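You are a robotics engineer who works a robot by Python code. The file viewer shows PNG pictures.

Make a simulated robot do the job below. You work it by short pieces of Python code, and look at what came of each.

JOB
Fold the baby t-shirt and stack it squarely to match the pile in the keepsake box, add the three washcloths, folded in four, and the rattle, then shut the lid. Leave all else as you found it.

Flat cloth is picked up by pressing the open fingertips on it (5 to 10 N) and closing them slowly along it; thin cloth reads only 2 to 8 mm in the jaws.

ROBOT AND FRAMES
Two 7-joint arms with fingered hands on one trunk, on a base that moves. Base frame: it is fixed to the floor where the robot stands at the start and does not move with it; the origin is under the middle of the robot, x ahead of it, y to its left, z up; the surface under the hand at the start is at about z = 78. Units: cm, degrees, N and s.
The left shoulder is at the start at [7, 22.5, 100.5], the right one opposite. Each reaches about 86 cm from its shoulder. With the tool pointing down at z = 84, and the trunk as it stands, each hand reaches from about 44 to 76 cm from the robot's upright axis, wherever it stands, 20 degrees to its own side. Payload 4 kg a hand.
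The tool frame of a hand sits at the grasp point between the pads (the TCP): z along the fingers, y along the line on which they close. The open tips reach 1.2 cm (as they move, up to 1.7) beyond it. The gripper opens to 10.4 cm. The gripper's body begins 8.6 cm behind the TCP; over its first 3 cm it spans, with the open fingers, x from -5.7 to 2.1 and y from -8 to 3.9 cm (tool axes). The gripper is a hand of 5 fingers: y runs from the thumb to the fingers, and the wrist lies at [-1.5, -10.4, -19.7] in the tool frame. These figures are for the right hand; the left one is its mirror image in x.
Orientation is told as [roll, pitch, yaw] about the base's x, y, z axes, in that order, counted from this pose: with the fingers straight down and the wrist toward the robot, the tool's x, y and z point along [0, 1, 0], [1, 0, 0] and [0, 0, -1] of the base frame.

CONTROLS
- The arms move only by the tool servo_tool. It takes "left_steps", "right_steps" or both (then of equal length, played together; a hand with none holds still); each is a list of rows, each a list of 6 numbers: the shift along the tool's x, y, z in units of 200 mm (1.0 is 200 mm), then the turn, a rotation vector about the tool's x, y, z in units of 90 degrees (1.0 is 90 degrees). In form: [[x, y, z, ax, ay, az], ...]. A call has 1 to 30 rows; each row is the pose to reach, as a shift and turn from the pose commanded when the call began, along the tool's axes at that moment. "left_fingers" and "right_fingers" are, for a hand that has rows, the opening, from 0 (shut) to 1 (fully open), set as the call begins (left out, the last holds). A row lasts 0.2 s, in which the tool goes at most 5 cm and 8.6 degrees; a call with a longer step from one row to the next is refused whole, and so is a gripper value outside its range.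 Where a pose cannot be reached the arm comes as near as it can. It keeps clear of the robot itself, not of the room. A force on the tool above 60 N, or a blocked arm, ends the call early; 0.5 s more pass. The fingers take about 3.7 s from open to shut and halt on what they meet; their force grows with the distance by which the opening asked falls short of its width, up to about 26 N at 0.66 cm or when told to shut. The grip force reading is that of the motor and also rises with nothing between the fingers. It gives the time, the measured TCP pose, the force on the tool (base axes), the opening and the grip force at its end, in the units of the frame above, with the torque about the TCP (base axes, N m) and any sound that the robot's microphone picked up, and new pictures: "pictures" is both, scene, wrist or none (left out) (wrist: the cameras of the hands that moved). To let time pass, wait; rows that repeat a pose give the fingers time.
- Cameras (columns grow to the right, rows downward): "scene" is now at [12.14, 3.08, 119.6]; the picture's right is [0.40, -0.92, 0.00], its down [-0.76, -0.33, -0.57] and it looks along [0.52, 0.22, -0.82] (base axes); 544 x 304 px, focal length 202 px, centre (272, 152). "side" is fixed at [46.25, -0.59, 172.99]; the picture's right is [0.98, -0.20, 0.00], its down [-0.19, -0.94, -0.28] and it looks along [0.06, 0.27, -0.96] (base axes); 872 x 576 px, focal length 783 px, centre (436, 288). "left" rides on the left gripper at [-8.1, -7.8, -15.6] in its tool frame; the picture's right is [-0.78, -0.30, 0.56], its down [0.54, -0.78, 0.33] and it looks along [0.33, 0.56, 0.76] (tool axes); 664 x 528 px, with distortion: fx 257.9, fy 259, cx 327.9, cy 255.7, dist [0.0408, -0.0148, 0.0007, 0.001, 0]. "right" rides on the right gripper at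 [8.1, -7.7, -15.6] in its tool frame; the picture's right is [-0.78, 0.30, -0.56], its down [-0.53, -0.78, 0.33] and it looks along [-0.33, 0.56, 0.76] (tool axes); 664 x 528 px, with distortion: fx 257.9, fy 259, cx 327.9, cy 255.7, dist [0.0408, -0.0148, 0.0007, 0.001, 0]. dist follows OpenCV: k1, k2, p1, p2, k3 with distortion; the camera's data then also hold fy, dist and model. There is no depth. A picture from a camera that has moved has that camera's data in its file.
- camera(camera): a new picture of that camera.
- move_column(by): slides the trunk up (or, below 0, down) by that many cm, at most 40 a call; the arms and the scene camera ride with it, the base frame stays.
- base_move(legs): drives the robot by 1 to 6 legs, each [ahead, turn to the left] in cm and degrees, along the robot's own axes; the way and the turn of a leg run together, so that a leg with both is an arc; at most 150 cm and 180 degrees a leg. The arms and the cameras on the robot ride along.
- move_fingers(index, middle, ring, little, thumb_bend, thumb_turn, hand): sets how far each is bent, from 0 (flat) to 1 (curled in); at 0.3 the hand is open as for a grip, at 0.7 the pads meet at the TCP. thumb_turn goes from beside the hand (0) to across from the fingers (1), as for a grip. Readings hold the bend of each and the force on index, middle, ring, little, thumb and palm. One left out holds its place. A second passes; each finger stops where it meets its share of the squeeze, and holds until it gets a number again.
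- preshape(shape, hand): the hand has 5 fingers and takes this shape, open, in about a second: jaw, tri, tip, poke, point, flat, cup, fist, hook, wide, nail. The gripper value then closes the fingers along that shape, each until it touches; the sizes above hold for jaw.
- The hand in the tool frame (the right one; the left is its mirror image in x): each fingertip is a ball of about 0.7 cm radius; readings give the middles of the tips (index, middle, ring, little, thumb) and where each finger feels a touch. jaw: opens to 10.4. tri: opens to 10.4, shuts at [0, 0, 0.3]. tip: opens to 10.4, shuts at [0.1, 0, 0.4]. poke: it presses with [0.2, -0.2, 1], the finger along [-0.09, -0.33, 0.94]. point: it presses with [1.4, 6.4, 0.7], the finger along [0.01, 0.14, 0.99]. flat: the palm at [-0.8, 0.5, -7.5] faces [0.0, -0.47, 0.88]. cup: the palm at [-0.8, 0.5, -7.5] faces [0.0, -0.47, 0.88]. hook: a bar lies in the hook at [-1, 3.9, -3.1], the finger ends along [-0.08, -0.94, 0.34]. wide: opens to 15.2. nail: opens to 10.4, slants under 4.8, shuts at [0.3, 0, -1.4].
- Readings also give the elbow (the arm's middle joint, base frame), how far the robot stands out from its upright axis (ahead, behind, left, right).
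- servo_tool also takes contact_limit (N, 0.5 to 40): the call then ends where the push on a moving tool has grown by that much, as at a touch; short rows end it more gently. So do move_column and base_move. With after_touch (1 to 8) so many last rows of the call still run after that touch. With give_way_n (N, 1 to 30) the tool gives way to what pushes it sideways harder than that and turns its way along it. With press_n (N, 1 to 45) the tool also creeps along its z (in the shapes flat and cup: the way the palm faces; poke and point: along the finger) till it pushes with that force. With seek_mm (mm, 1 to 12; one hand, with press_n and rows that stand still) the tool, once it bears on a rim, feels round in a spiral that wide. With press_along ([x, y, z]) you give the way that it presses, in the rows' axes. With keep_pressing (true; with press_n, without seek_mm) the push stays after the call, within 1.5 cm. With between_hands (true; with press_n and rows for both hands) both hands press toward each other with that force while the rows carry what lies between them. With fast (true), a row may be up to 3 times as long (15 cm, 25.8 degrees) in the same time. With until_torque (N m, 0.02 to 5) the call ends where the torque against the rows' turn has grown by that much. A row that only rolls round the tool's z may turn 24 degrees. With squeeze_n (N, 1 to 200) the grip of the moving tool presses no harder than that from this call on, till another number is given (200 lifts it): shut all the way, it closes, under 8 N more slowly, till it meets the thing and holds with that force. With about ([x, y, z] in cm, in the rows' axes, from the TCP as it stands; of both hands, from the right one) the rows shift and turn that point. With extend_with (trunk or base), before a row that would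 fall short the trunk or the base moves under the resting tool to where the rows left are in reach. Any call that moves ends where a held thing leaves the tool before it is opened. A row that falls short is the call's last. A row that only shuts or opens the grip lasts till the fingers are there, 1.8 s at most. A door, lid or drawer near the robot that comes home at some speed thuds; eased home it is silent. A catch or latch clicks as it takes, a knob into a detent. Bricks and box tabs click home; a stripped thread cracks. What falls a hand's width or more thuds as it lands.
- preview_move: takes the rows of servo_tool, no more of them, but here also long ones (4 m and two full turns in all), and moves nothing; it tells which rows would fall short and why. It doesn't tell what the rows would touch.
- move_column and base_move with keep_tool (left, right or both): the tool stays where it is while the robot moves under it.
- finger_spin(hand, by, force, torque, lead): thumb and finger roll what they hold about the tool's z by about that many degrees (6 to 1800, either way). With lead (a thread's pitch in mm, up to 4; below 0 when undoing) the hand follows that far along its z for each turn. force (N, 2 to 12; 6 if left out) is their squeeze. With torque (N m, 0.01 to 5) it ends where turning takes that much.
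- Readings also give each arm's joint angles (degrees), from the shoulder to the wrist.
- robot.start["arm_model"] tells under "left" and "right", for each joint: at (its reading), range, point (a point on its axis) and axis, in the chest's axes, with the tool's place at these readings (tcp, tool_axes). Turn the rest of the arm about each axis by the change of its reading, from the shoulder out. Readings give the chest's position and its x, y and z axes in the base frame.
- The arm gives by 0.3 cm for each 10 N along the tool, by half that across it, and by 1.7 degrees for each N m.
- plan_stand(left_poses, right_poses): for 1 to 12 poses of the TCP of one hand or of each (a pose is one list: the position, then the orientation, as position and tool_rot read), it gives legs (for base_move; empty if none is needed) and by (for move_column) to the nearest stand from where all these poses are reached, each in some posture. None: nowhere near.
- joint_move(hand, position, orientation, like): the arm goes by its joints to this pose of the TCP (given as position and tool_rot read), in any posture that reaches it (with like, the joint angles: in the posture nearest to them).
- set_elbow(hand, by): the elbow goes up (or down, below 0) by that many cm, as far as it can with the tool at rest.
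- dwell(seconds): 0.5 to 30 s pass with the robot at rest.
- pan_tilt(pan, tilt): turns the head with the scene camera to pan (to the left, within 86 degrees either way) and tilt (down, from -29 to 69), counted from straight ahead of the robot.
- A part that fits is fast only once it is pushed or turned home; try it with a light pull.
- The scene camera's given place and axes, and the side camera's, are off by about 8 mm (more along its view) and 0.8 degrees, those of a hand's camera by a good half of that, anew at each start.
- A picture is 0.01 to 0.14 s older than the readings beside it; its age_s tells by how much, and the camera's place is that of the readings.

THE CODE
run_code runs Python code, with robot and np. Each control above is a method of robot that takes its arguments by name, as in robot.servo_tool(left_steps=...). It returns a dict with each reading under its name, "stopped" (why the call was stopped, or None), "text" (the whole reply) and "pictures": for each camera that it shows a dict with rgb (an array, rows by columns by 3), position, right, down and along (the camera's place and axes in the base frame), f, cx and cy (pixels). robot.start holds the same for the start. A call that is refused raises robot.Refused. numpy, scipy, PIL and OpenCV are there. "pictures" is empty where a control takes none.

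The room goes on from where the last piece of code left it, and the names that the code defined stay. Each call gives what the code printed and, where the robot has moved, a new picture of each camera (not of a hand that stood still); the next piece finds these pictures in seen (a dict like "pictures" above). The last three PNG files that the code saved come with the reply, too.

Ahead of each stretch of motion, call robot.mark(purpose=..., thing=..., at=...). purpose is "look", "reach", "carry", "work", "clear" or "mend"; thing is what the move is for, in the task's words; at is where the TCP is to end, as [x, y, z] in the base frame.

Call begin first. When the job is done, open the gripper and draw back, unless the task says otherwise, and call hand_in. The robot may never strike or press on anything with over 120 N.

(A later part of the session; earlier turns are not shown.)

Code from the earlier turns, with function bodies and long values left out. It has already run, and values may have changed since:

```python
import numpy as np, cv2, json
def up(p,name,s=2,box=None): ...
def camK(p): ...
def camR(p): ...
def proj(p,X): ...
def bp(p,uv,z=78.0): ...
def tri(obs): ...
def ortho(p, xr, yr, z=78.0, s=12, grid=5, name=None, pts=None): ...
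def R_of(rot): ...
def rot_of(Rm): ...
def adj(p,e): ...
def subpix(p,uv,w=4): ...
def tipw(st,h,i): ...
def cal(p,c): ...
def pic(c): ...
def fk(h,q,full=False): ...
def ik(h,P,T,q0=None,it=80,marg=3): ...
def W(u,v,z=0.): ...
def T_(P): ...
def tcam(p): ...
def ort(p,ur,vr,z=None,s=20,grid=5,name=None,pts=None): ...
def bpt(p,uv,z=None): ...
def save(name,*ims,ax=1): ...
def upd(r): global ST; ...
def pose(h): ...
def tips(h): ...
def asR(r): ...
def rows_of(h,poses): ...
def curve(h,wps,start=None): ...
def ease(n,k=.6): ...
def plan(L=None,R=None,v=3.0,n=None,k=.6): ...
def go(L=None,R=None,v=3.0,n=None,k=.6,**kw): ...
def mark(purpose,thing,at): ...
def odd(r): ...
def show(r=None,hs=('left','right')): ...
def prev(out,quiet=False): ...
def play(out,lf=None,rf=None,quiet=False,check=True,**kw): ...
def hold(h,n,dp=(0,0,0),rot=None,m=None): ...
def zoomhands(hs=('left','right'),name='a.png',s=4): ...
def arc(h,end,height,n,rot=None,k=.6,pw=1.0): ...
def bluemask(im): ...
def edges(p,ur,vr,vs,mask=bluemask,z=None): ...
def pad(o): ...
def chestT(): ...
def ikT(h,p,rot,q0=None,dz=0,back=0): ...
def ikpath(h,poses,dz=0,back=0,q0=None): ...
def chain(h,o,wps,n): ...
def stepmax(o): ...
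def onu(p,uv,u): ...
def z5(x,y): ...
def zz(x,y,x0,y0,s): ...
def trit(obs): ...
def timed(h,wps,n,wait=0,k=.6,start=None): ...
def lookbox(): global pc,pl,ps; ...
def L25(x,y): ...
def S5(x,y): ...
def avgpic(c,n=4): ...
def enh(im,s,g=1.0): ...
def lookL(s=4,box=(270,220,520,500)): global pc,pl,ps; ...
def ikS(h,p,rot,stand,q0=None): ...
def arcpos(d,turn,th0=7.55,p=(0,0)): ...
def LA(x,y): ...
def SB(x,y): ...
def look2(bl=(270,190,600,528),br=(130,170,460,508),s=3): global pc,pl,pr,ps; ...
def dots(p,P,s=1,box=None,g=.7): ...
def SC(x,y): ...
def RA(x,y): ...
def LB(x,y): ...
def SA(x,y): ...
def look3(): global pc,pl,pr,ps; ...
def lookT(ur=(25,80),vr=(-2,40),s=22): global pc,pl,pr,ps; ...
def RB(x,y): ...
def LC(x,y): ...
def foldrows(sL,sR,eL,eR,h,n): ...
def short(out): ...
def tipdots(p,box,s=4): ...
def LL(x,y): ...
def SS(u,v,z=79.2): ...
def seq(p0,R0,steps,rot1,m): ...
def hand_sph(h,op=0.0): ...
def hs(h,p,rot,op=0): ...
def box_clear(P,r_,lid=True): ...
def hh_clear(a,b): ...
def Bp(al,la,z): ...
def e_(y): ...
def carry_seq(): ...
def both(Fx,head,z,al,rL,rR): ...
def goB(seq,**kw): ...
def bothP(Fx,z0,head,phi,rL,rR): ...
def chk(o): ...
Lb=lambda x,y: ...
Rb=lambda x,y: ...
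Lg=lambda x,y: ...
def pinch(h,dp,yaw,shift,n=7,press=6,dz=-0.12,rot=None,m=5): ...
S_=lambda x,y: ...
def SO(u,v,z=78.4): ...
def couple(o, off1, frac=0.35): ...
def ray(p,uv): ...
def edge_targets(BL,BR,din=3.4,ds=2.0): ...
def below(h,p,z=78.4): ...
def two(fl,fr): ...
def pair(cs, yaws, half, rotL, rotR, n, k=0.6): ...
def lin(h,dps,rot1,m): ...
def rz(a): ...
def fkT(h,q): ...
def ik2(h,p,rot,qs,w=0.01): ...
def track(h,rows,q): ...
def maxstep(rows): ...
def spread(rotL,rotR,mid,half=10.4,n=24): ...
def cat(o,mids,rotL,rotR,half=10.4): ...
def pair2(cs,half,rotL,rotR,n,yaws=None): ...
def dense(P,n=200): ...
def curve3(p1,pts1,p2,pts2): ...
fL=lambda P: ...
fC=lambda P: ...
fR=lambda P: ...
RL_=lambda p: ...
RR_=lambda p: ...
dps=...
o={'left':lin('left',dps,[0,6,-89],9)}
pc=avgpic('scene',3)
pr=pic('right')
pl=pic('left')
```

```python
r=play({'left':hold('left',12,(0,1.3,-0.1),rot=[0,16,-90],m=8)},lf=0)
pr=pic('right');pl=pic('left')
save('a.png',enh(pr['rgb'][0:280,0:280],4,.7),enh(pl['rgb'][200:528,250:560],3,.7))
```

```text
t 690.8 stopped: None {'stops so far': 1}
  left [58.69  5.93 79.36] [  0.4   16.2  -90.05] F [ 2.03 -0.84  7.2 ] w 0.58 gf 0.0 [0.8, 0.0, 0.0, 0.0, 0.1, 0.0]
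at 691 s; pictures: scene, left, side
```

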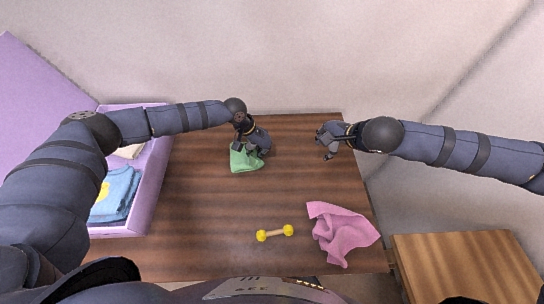

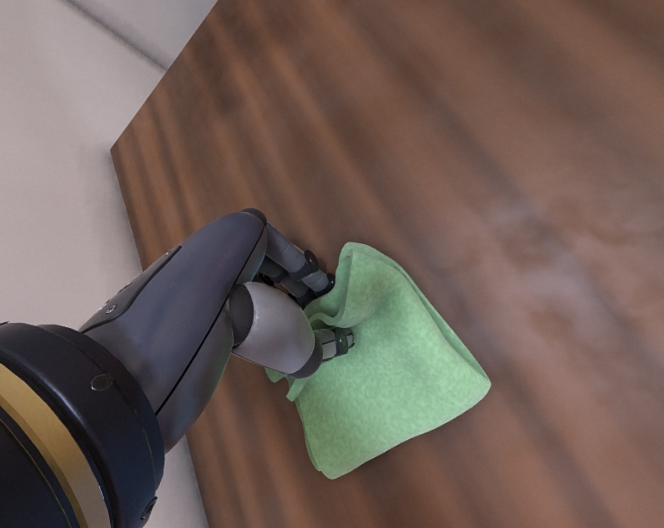

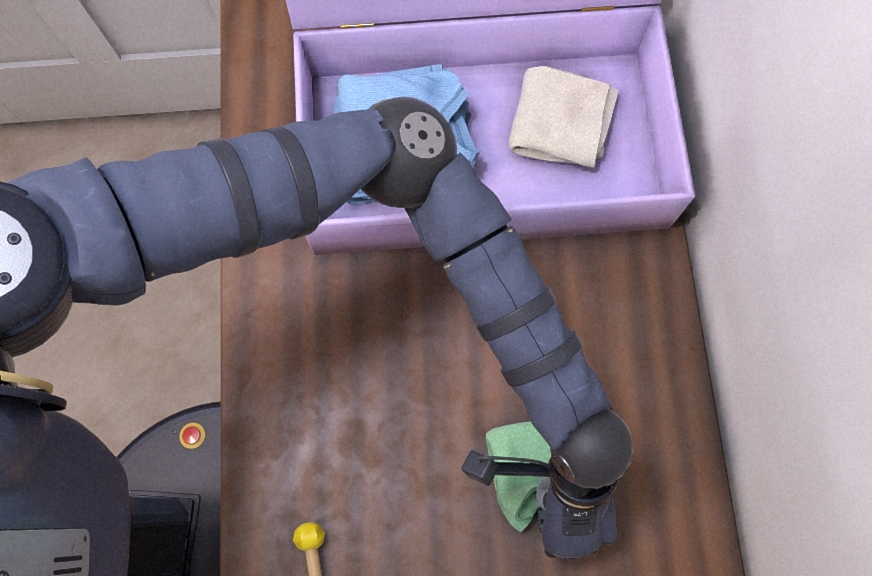

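```python
rr=robot.dwell(seconds=0.5);show(upd(rr),('left',))
print({k:v for k,v in rr.items() if k.startswith('left') and ('bend' in k or 'force' in k or 'touch' in k)})
pr=pic('right');pl=pic('left')
save('c.png',enh(pr['rgb'][0:280,0:280],3,.7),enh(pl['rgb'][220:420,240:440],5,.7))
```

```text
t 691.9 stopped: None {'stops so far': 1}
  left [58.69  6.16 79.37] [  0.5   16.5  -90.05] F [1.91 3.08 9.2 ] w 0.0 gf 26.0 [0.1, 0.1, 0.0, 0.0, 0.0, 0.1]
{'left_wrist_force': [2.3, 2.8, 9.2], 'left_mean force': [2.6, 3.09, 9.16], 'left_finger_force': 26.0, 'left_bend': [0.7, 0.71, 0.72, 0.72, 0.62, 1.0], 'left_finger forces': [0.1, 0.1, 0.0, 0.0, 0.0, 0.1]}
at 692 s; pictures: scene, side, c.png
```

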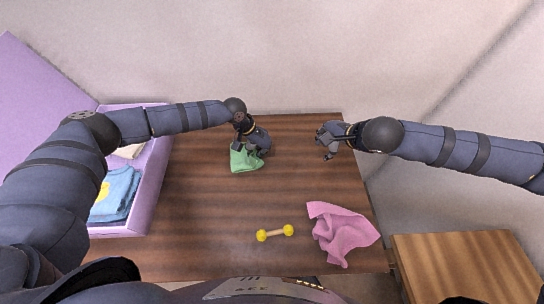

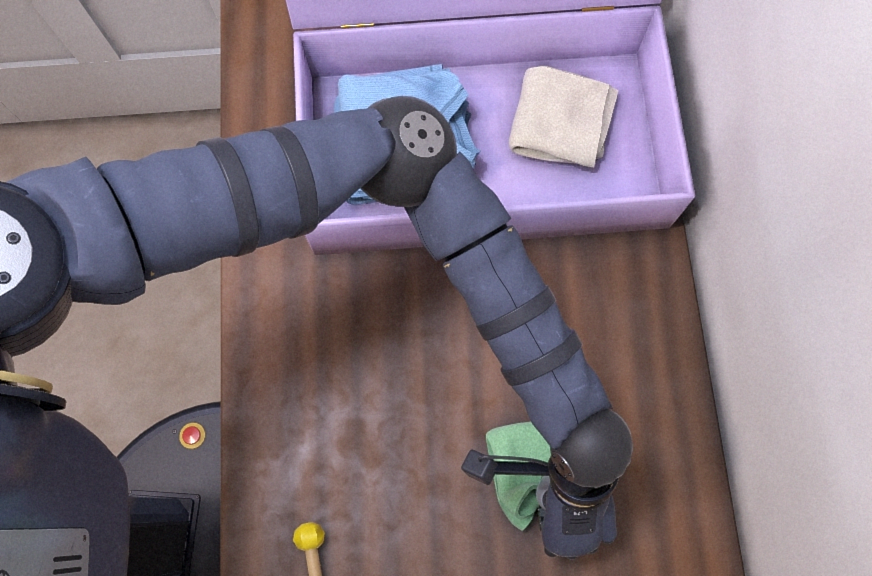

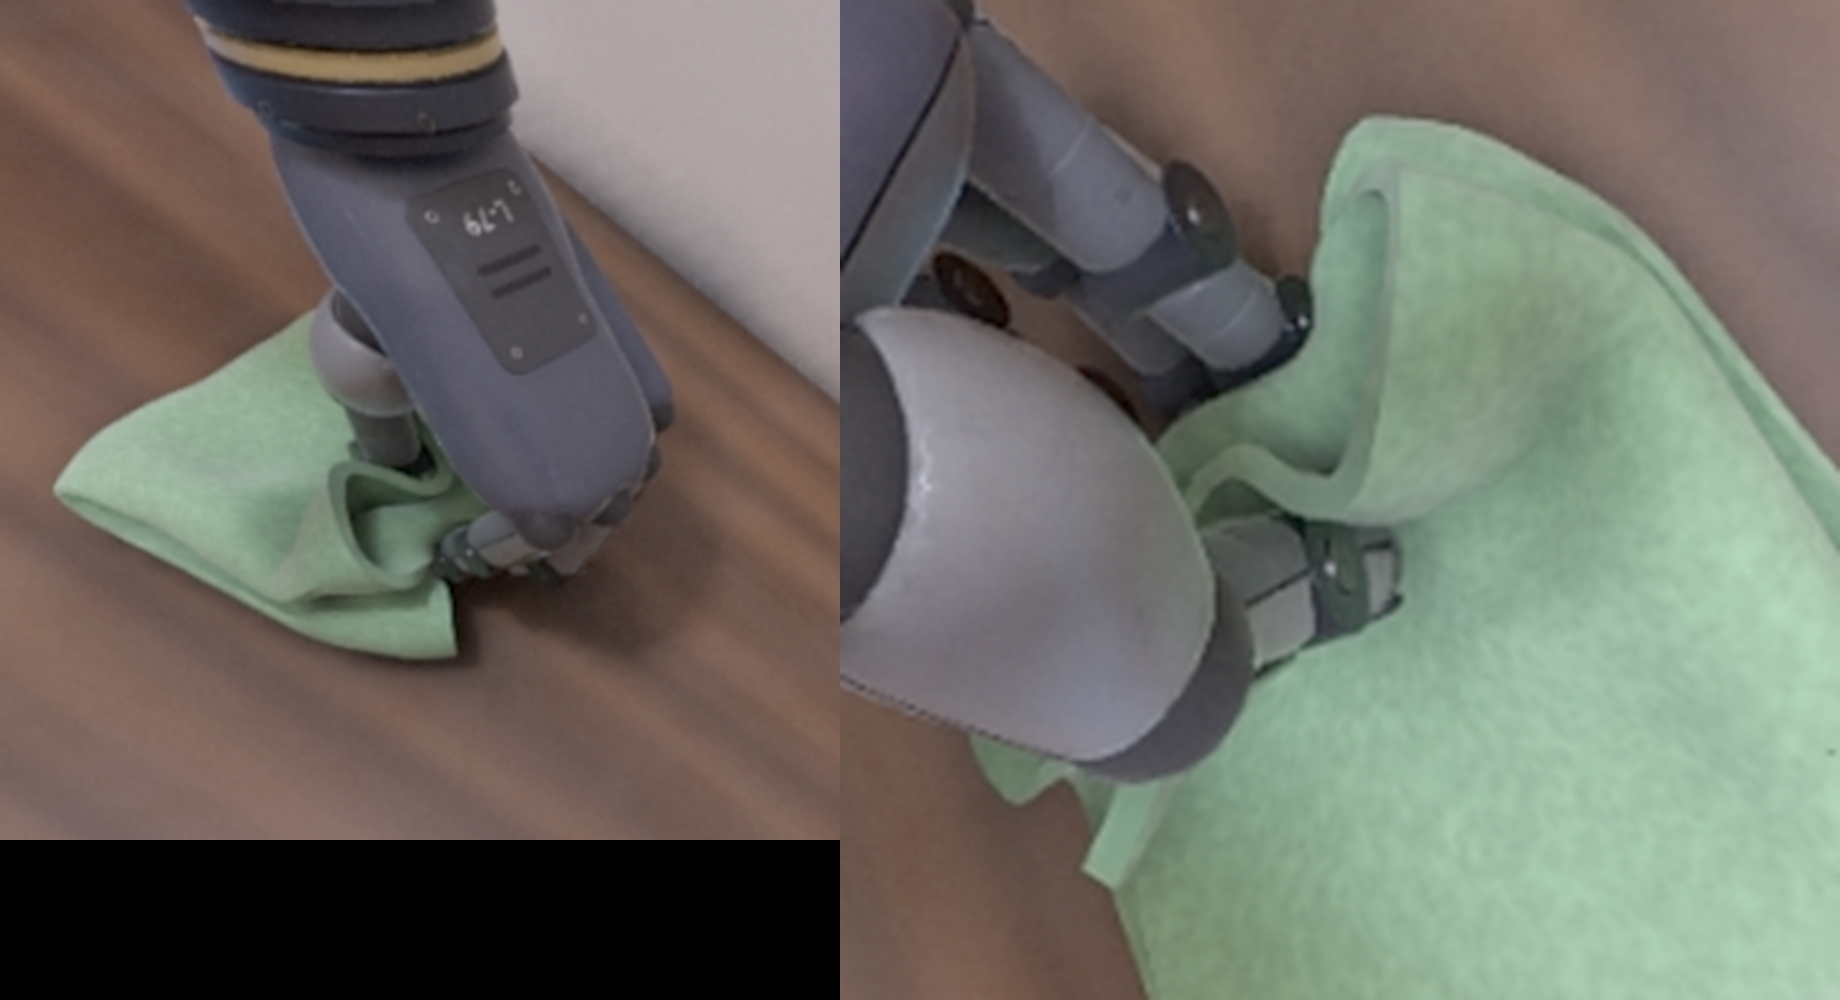

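```python
o={'left':timed('left',[((58.8,8,85),[0,16,-88]),((59.3,13,94),[0,15,-78]),((60,23,100),[0,14,-60])],14)}
print(maxstep(o['left']),short(o))
mark('carry','green washcloth',(60,23,100))
r=play(o)
pc=avgpic('scene',3);pr=pic('right');pl=pic('left');ps=pic('side')
save('c.png',enh(pc['rgb'][60:170,140:260],9,.7),enh(pl['rgb'][220:528,200:520],3,.7))
```

```text
(np.float64(3.8677078206991693), np.float64(2.6152637125336655)) OK
t 695.4 stopped: None {'stops so far': 1}
  left [60.12 23.11 99.44] [ -0.4   13.9  -60.05] F [ 2.79  1.78 -0.9 ] w 0.0 gf 26.0 [0.0, 0.0, 0.1, 0.0, 0.0, 0.0]
at 695 s; pictures: scene, left, side
```

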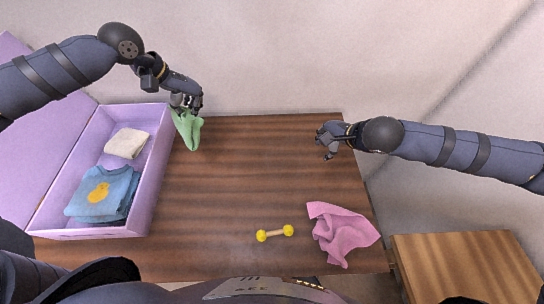

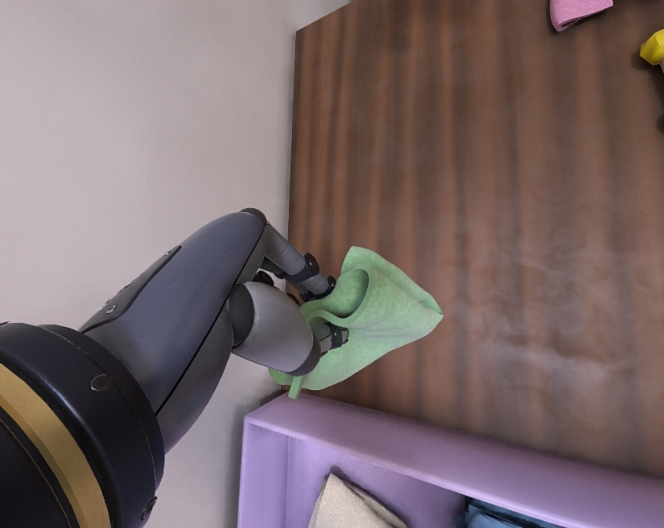

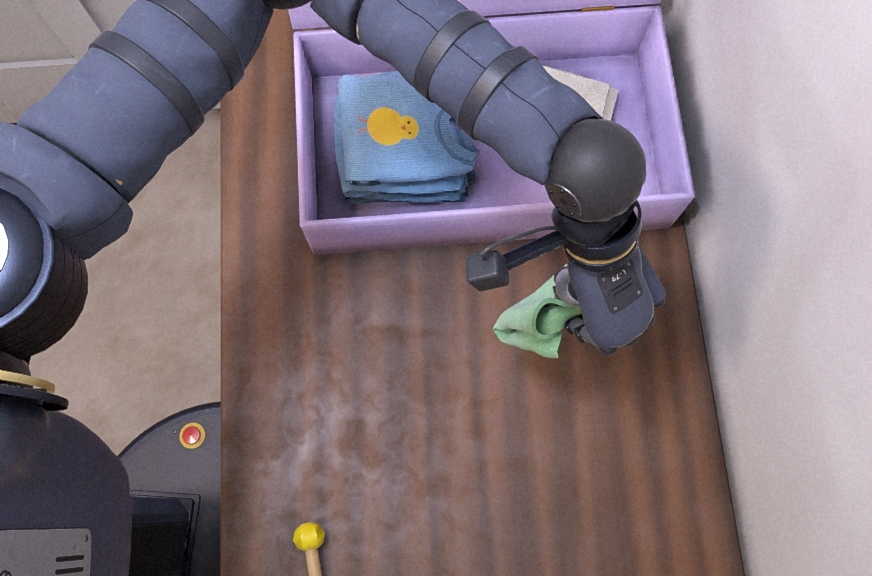

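```python
P,e=trit([(pl,(442.5,316)),(ps,(493,331)),(pc,(193,150.5))]);print(P,e)
p0,R0=pose('left');ee=e_(-60);print(ee, np.round(rz(60)@(P-p0),1))
P2,e=trit([(pl,(351,247)),(ps,(558,358))]);print(P2,e,np.round(rz(60)@(P2-p0),1))
save('a.png',enh(pc['rgb'][90:160,160:220],14,.7),enh(pl['rgb'][230:410,250:460],5,.7))
save('b.png',enh(ps['rgb'][260:380,480:620],8,.7))
```

```text
[53.18 23.83 91.97] [[0.6, -3.0], [1.6, -1.4], [-0.5, 0.4]]
[ 0.5  -0.87  0.  ] [-4.1 -5.7 -7.5]
[58.4  19.04 99.34] [[1.8, -1.1], [1.3, -1.1]] [ 2.7 -3.5 -0.1]
at 695 s; pictures: a.png, b.png
```

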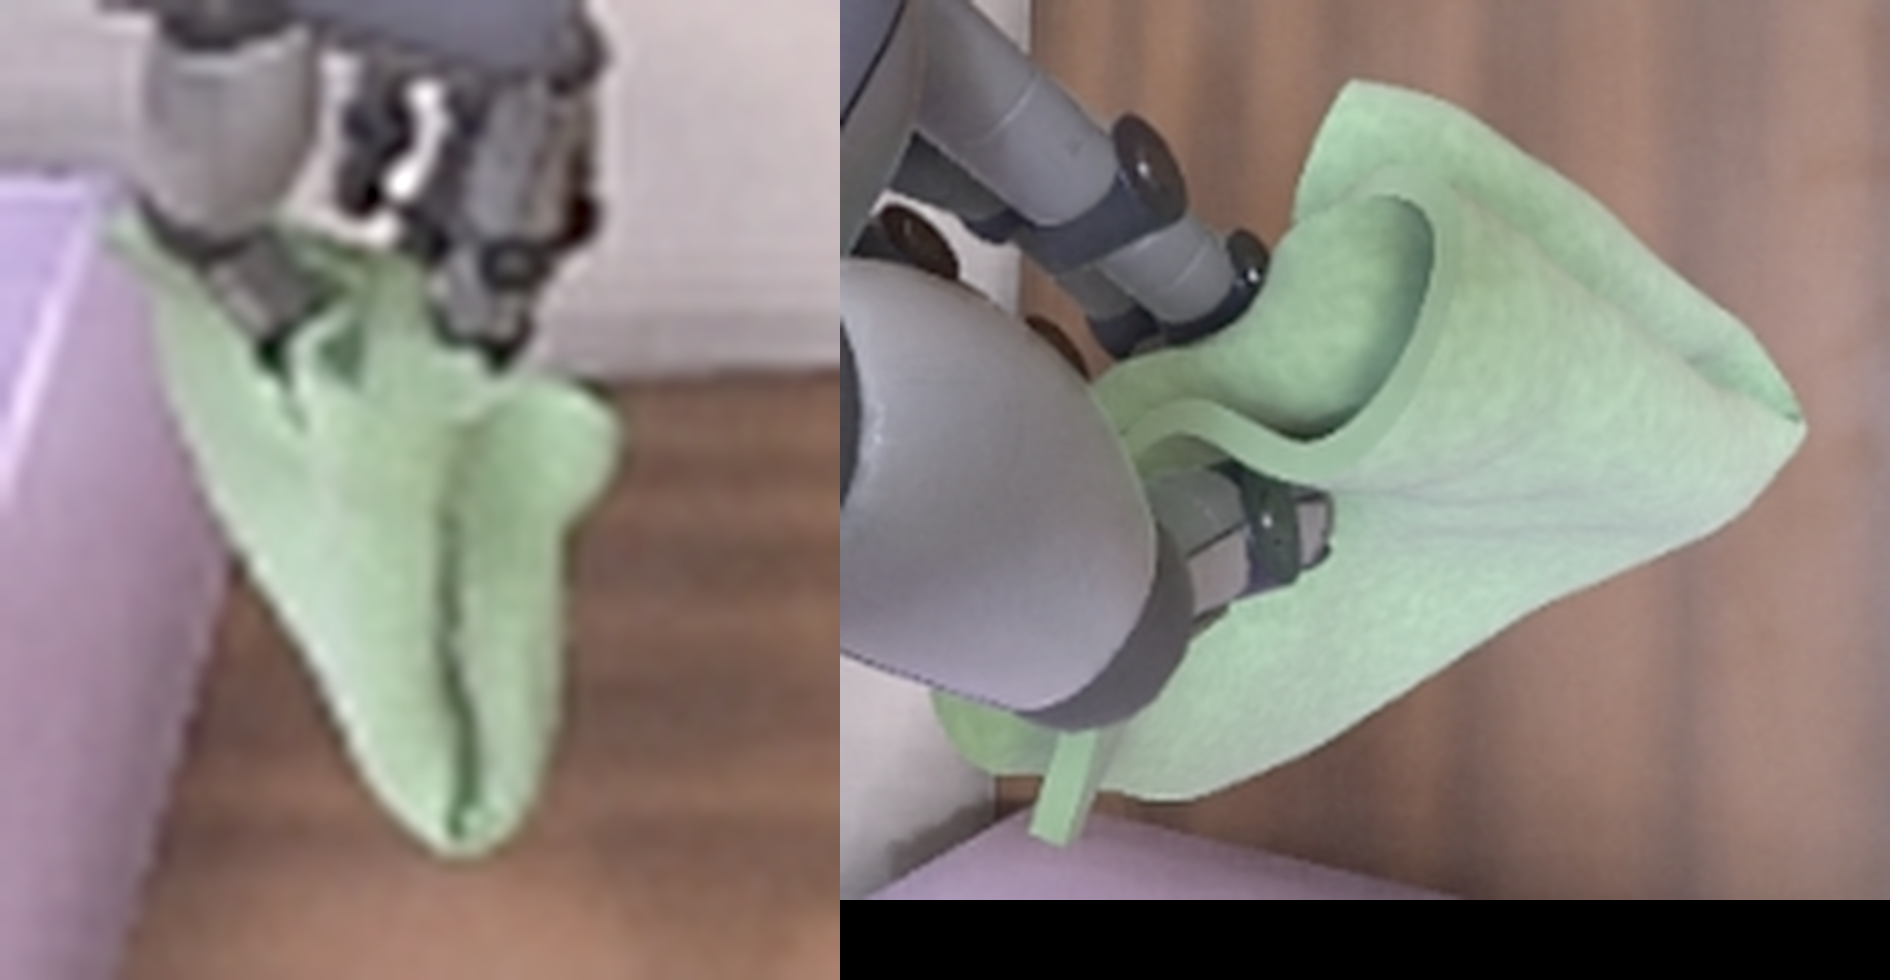

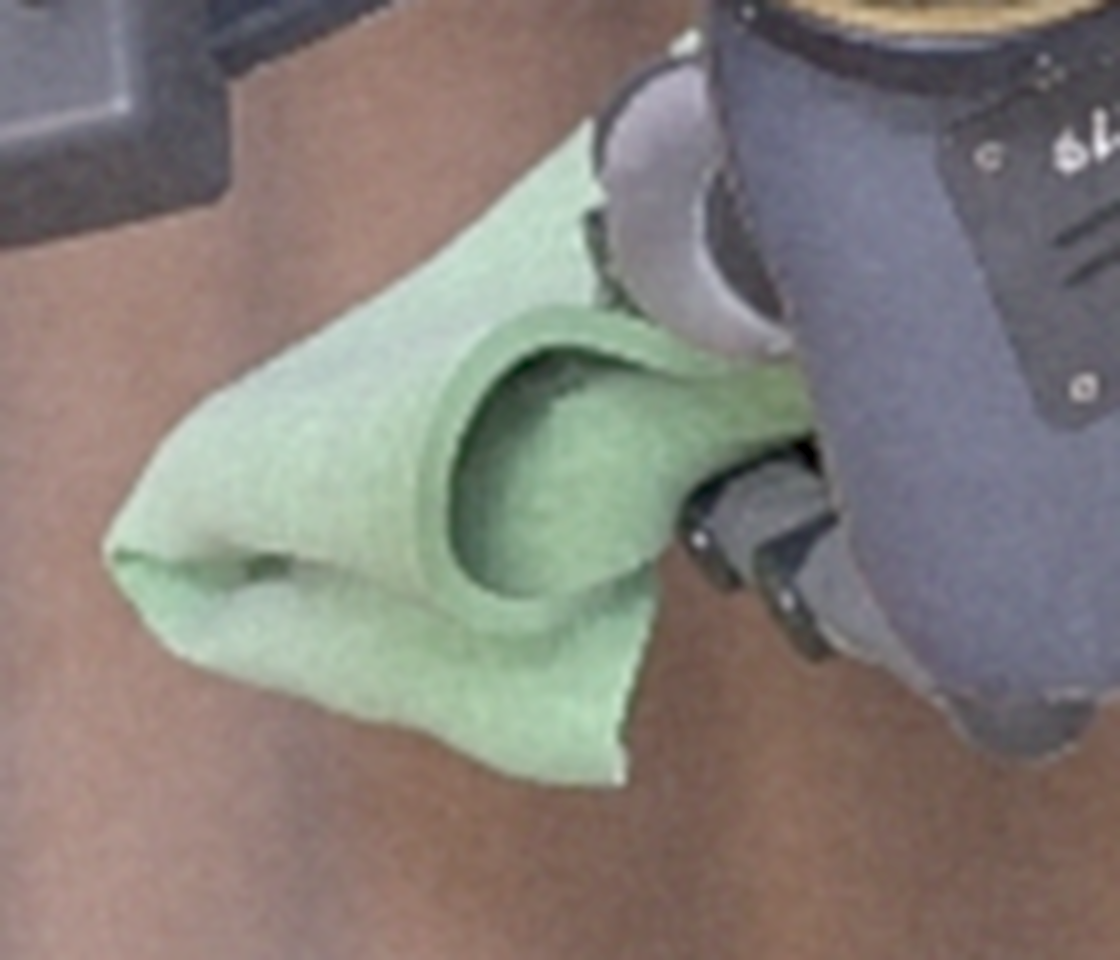

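```python
o={'left':timed('left',[((61.5,40,102),[0,12,-32]),((63.0,52.5,98.5),[0,13,-20]),((63.5,55,92.5),[0,14,-18]),((63.7,55,88.7),[0,15,-18]),((66.2,54.2,86.1),[0,16,-18]),((67.7,53.7,83.0),[0,16,-18])],26)}
qL=np.array(r['left_joint angles']);Q=track('left',o['left'],qL)
print(maxstep(o['left']),short(o),np.round(Q[-1]),np.round(fkT('left',Q[-1])[2]),np.round(fkT('left',Q[14])[2]));chk({'left':o['left'],'right':hold('right',26)})
```

```text
(np.float64(3.703523766713211), np.float64(2.6719631959737646)) OK [ 65.  64. -86.  47. 107. -51. -34.] [ 36.  50. 116.] [ 27.  55. 122.]
hh 31.6 box [np.float64(2.5), np.float64(23.0)]
at 695 s; pictures: scene, side
```

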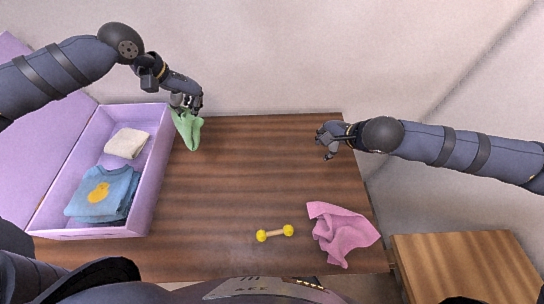

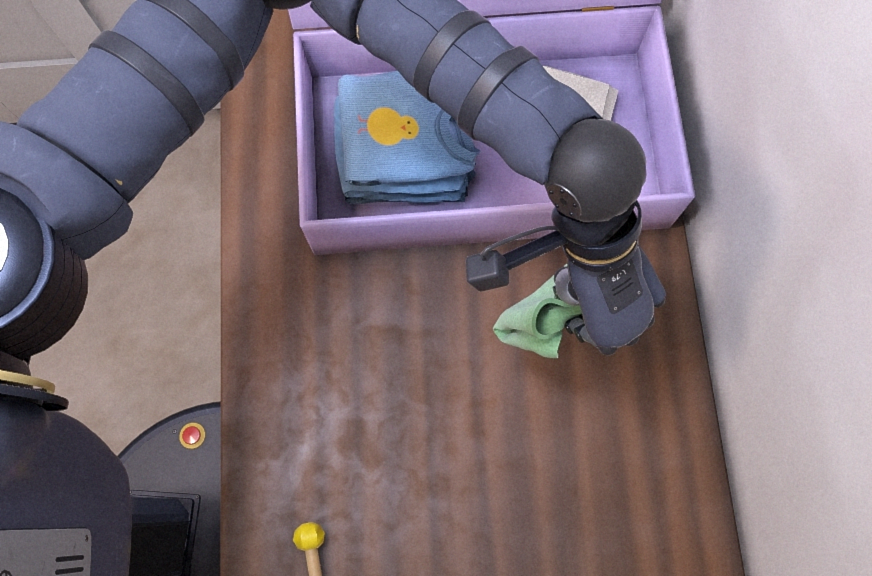

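```python
mark('carry','green washcloth',(67.7,53.7,83))
r=play(o)
pc=avgpic('scene',3);pl=pic('left');ps=pic('side')
save('c.png',enh(pc['rgb'][90:190,70:180],9,.7),enh(pl['rgb'][180:528,200:560],3,.7))
```

```text
t 701.0 stopped: None {'stops so far': 1}
  left [67.65 53.67 82.98] [ -0.2   16.1  -18.25] F [1.38 1.8  2.3 ] w 0.0 gf 25.6 [0.0, 0.0, 0.1, 0.1, 0.1, 0.0]
at 701 s; pictures: scene, left, side
```

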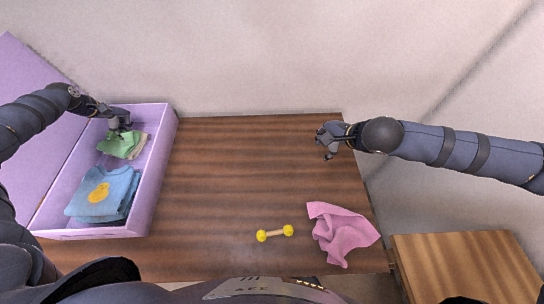

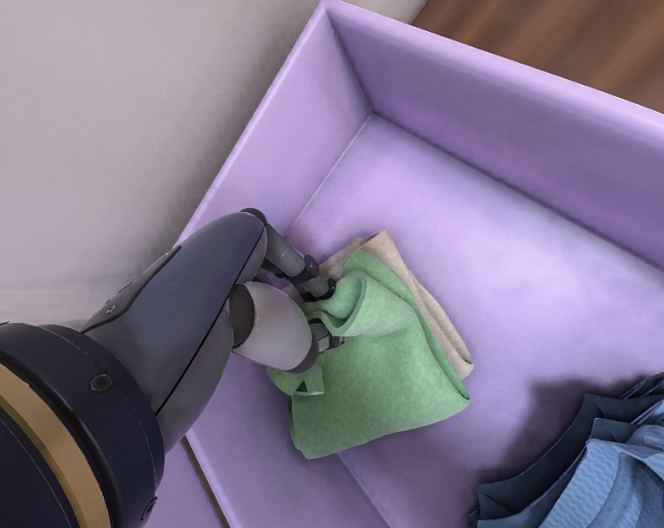

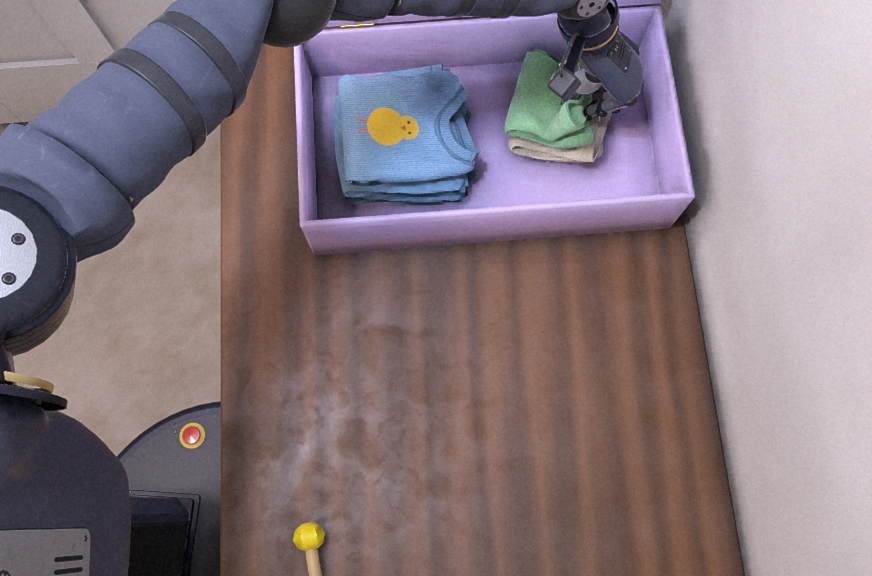

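```python
ee=e_(-18)
dps=[ee*a+[0,0,z] for a,z in [(0,0),(0.2,0),(0.5,0),(0.85,0),(1.2,0),(1.6,0),(2.0,0),(2.4,0),(2.8,0.1),(3.1,0.6),(3.2,1.8),(3.0,3.8),(2.6,6.3),(2.0,9)]]
o={'left':lin('left',dps,[0,1,-18],9)}
print(short(o),min(box_clear(*hs('left',a[0],rot_of(a[1]),0.45)) for a in o['left']))
mark('clear','green washcloth',(69.6,53,92))
r=play(o,lf=0.43)
pc=avgpic('scene',3);pl=pic('left');ps=pic('side')
save('c.png',enh(pc['rgb'][90:190,70:180],9,.7),enh(pl['rgb'][200:528,200:560],3,.7))
save('a.png',enh(ps['rgb'][20:220,470:700],6,.7))
```

```text
OK 0.14123410852621987
t 704.5 stopped: None {'stops so far': 1}
  left [69.52 53.05 91.99] [ -0.1    0.9  -17.95] F [ 1.22  0.67 -1.3 ] w 3.93 gf 0.0 [0.1, 0.0, 0.0, 0.1, 0.0, 0.0]
at 705 s; pictures: scene, left, side, a.png
```

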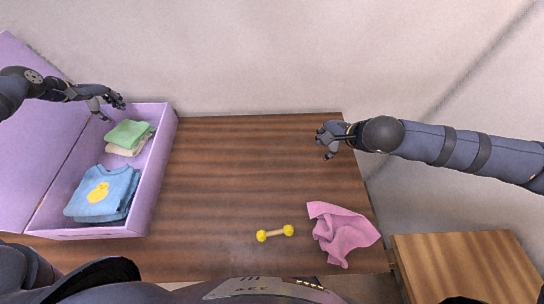

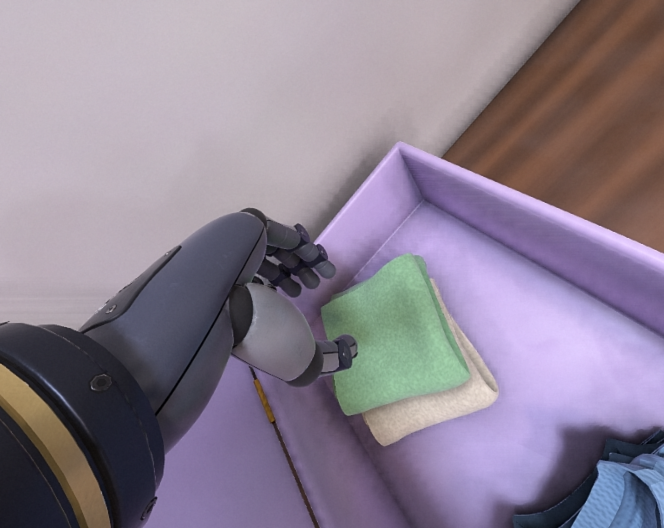

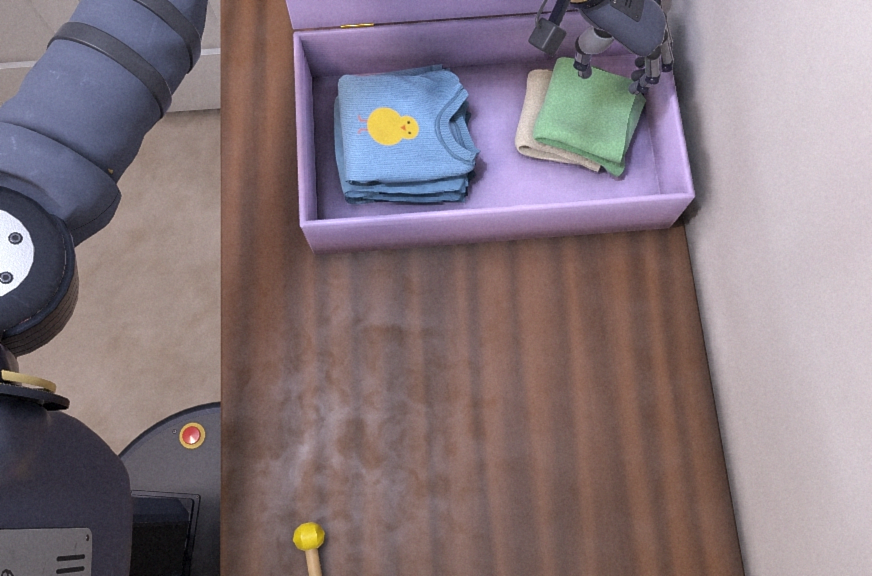

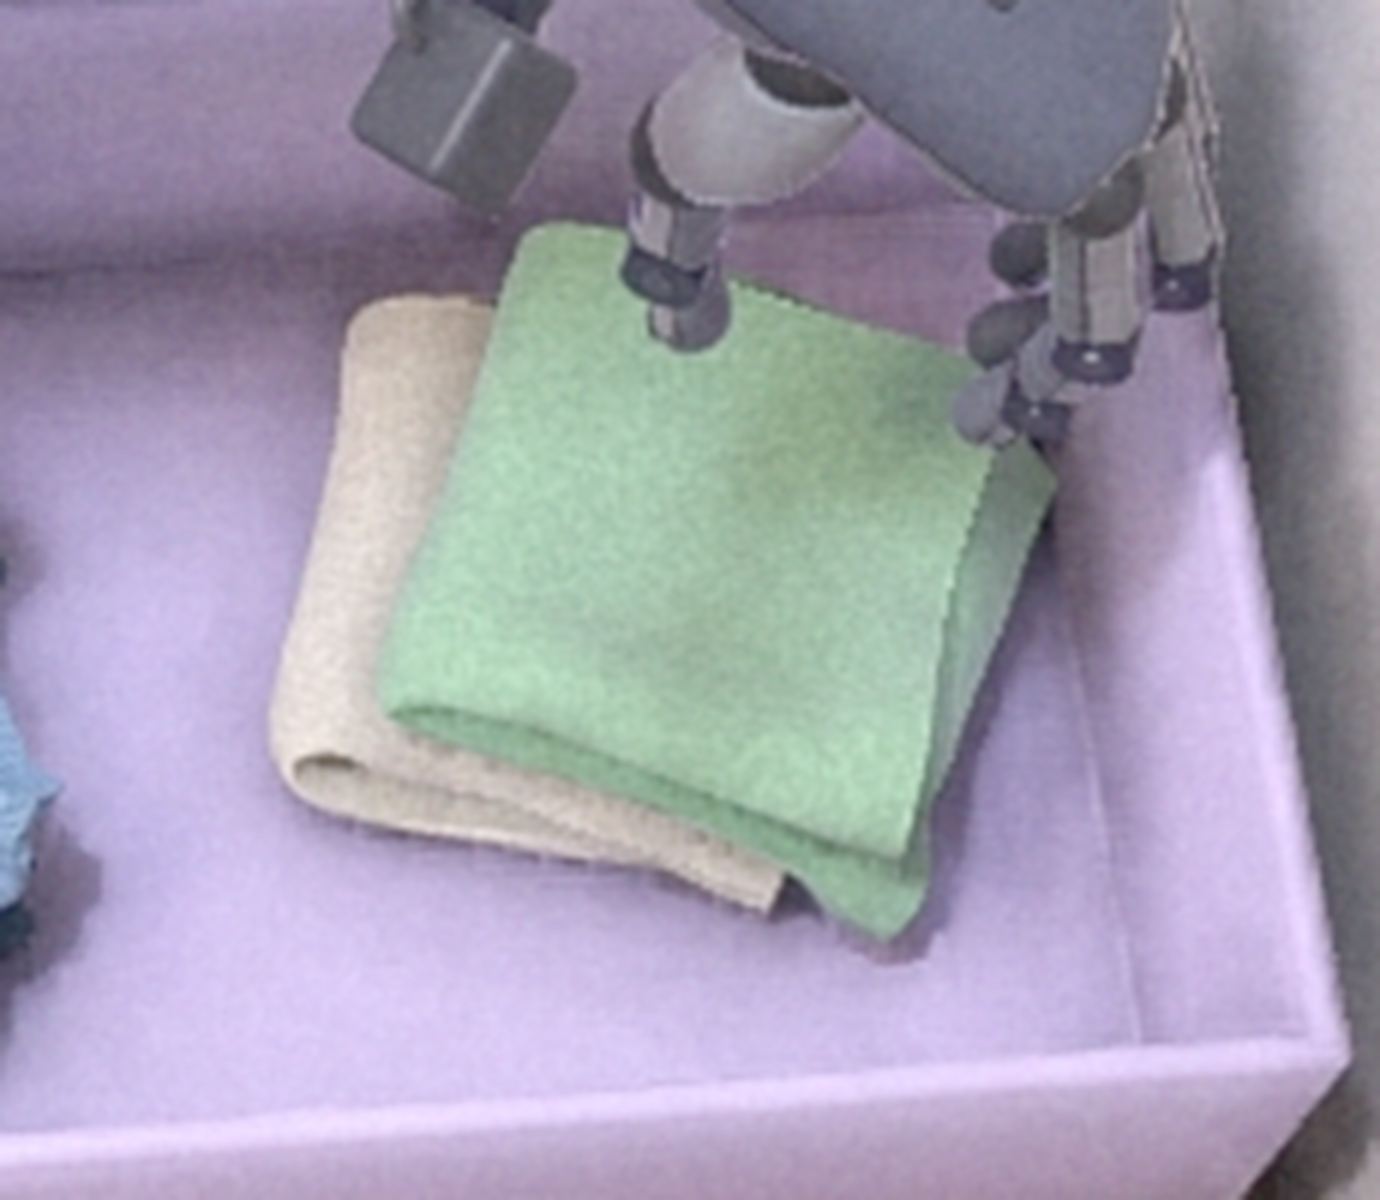

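```python
pc=avgpic('scene',8)
ort(pc,(18,46),(-36,-4),z=79,s=36,name='a.png')
save('b.png',enh(pc['rgb'][190:280,295:395],12,.8))
```

```text
at 705 s; pictures: a.png, b.png
```

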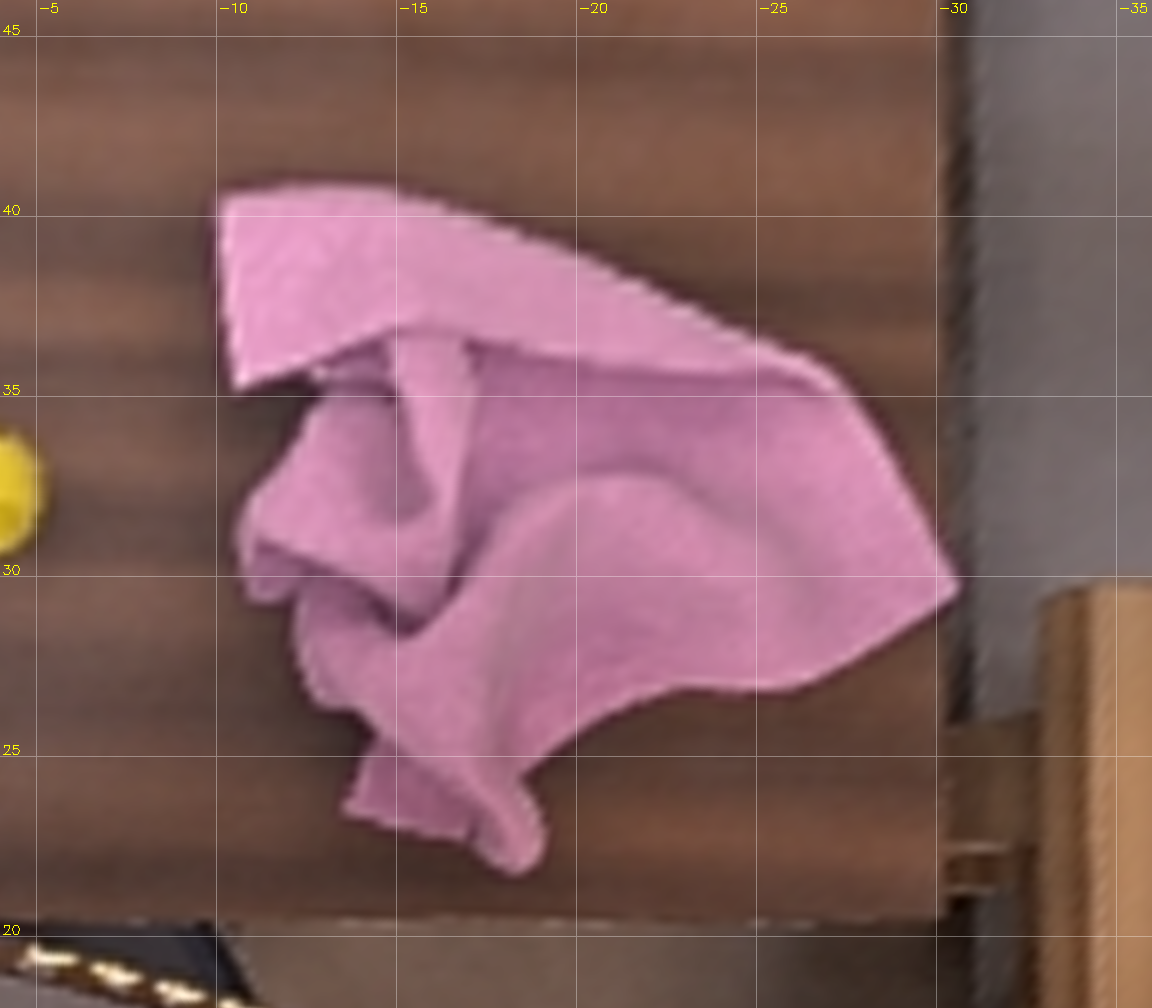

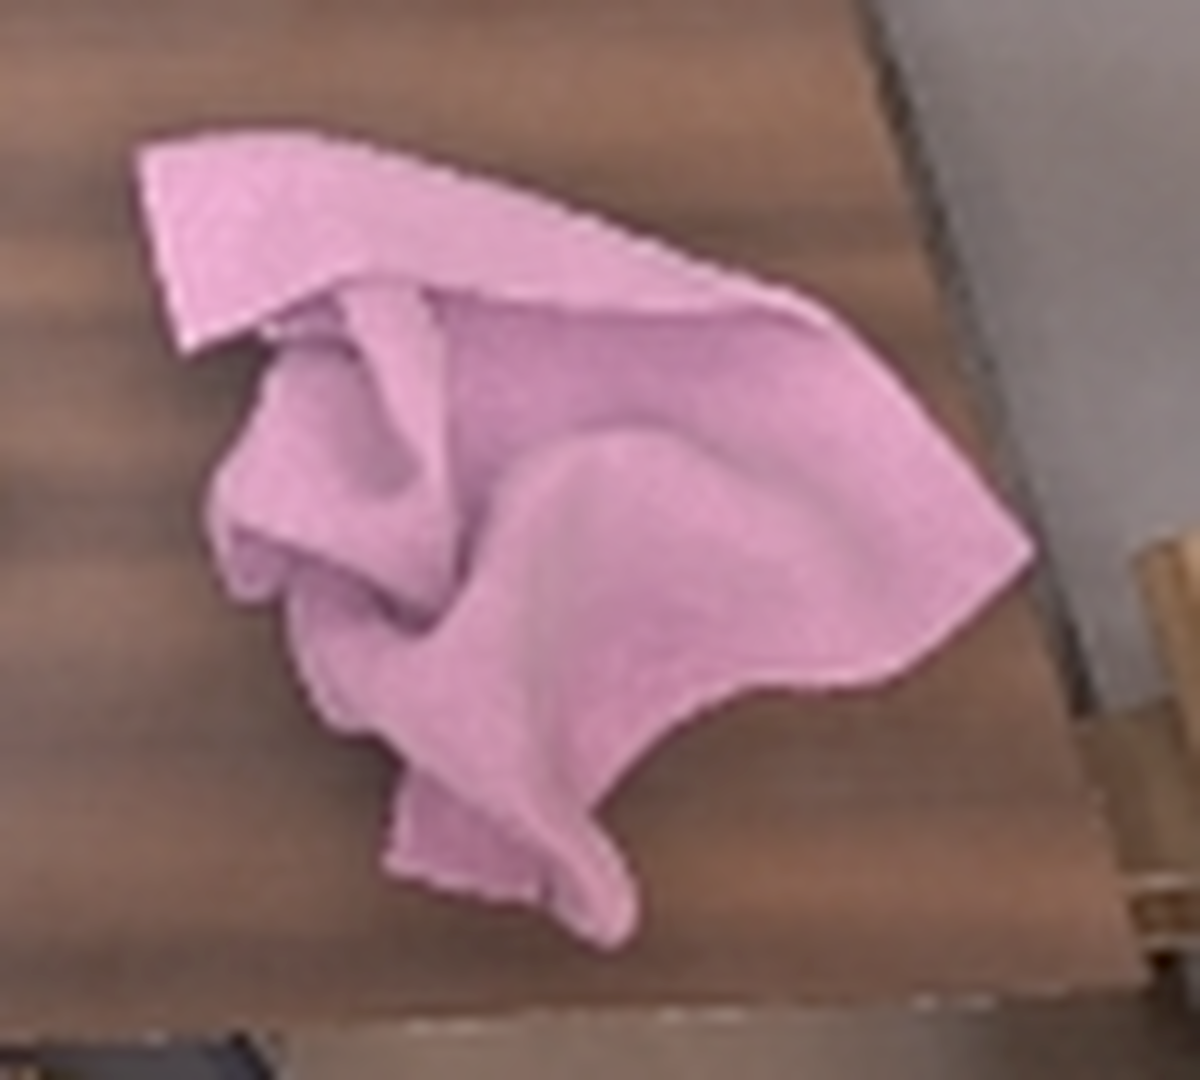

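```python
qL=np.array(r['left_joint angles']);qR=np.array(r['right_joint angles'])
oL=timed('left',[((66,46,98),[-5,0,-12]),((58,31,99),[-28,-2,5]),((54,22,96),[-48,-3,16])],18)
oR=timed('right',[((43,-12,91),[4,-5,-20]),((35.3,-10.5,87.5),[0,-10,-43])],18)
o=two(oL,oR);print(maxstep(oL),maxstep(oR),short(o));chk(o)
QL=track('left',oL,qL);QR=track('right',oR,qR)
print(np.round(QL[::3]));print(np.round(QL[-1]),np.round(QR[-1]),np.round(fkT('right',QR[-1])[2]))
```

```text
(np.float64(4.708948755821973), np.float64(2.99227566474258)) (np.float64(3.871529146591148), np.float64(1.2670367867739223)) right hand would fall short: row 17, 18 (row 17: joint 6, 7 at its end (1 is at the shoulder); short by 0.5 cm and 1.0 degrees; the last pose is in re
hh 23.5 box [np.float64(5.3), np.float64(23.6)]
[[  68.   77.  -80.   67.  108.  -44.  -29.]
 [  72.   82.  -80.   80.  100.  -46.  -12.]
 [  72.   88.  -80.   96.   93.  -42.    9.]
 [  70.   94.  -83.  114.   82.  -34.   38.]
 [  69.   96.  -89.  126.   56.  -25.   76.]
 [  72.   94. -102.  132.   12.  -23.  124.]]
[  71.   91. -106.  134.   -9.  -26.  145.] [  82.    3. -126.  133.   53. -115.  172.] [ 43. -26. 117.]
at 705 s; pictures: scene, side
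```

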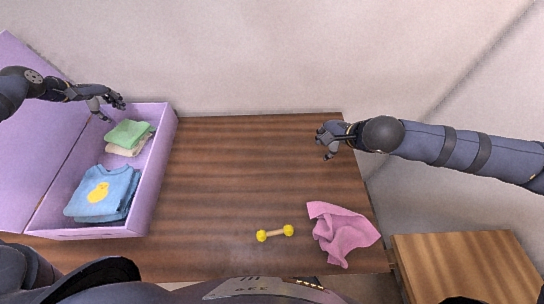

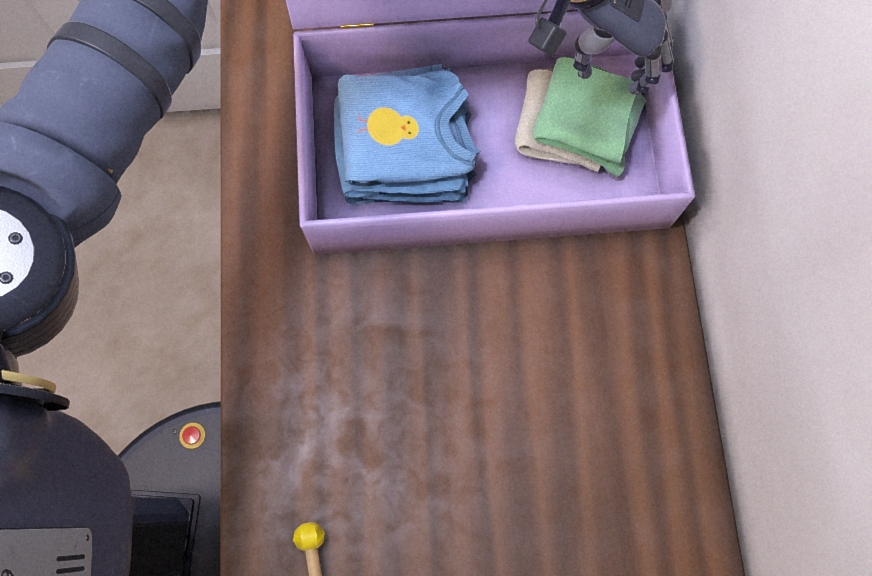

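```python
for rot in [[0,-10,-15],[0,-10,-25],[0,-10,-35],[0,0,-30],[10,-10,-25],[0,-20,-25]]:
    oR=timed('right',[((43,-12,90),[4,-5,-8]),((35.3,-10.5,85),rot),((36,-11.5,80.5),rot)],18)
    QR=track('right',oR,qR);print('R',rot,short({'right':oR})[:110],np.round(QR[-1]),np.round(fkT('right',QR[-1])[2]),np.round(fkT('right',QR[-1])[3]))
for rot in [[0,-10,-30],[0,-10,-45],[-20,-10,-30]]:
    oL=timed('left',[((64,42,98),[0,0,-20]),((50,15,94),[0,-5,-30]),((35.3,-10.5,85),rot),((36,-11.5,80.5),rot)],28)
    QL=track('left',oL,qL);print('L',rot,short({'left':oL})[:110],np.round(QL[-1]),np.round(fkT('left',QL[-1])[2]),np.round(fkT('left',QL[-1])[3]))
```

```text
R [0, -10, -15] right hand would fall short: row 12, 13, 14, 15, 16, 17, 18 (row 12: the arm would meet the robot's body; shor [  44.   33. -112.  132.  -13. -107.  111.] [ 28. -40. 101.] [22. -9. 98.]
R [0, -10, -25] right hand would fall short: row 12, 13, 14, 15, 16, 17, 18 (row 12: the arm would meet the robot's body; shor [  14.   30.  -81.  130.  -29. -107.   91.] [ 16. -37.  94.] [23. -7. 98.]
R [0, -10, -35] right hand would fall short: row 12, 13, 14, 15, 16 (row 12: the arm would meet the robot's body; short by 0.4 [  76.    2. -139.  127.   37. -110.  170.] [ 42. -25. 113.] [24. -5. 98.]
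R [0, 0, -30] OK [  63.   23. -121.  130.   20. -108.  140.] [ 36. -36. 108.] [ 26.  -8. 100.]
R [10, -10, -25] right hand would fall short: row 12, 13, 14, 15, 16, 17, 18 (row 12: the arm would meet the robot's body; shor [  41.   35. -111.  133.  -17. -106.  122.] [ 26. -41. 101.] [ 22. -10.  98.]
R [0, -20, -25] right hand would fall short: row 11, 12, 13, 14, 15, 16, 17, 18 (row 11: the arm would meet the robot's body;  [  13.   30.  -88.  126.  -43. -108.   93.] [ 15. -36.  94.] [20. -6. 95.]
L [0, -10, -30] OK [  42.   11. -104.  116.   -9.  -91.   86.] [38. 25. 98.] [25. -3. 98.]
L [0, -10, -45] OK [  44.   17. -103.  119.   -6.  -77.   75.] [39. 28. 99.] [27. -1. 98.]
L [-20, -10, -30] OK [ 36.  24. -97. 120. -12. -65.  91.] [36. 32. 97.] [28.  2. 96.]
at 705 s; pictures: scene, side
```

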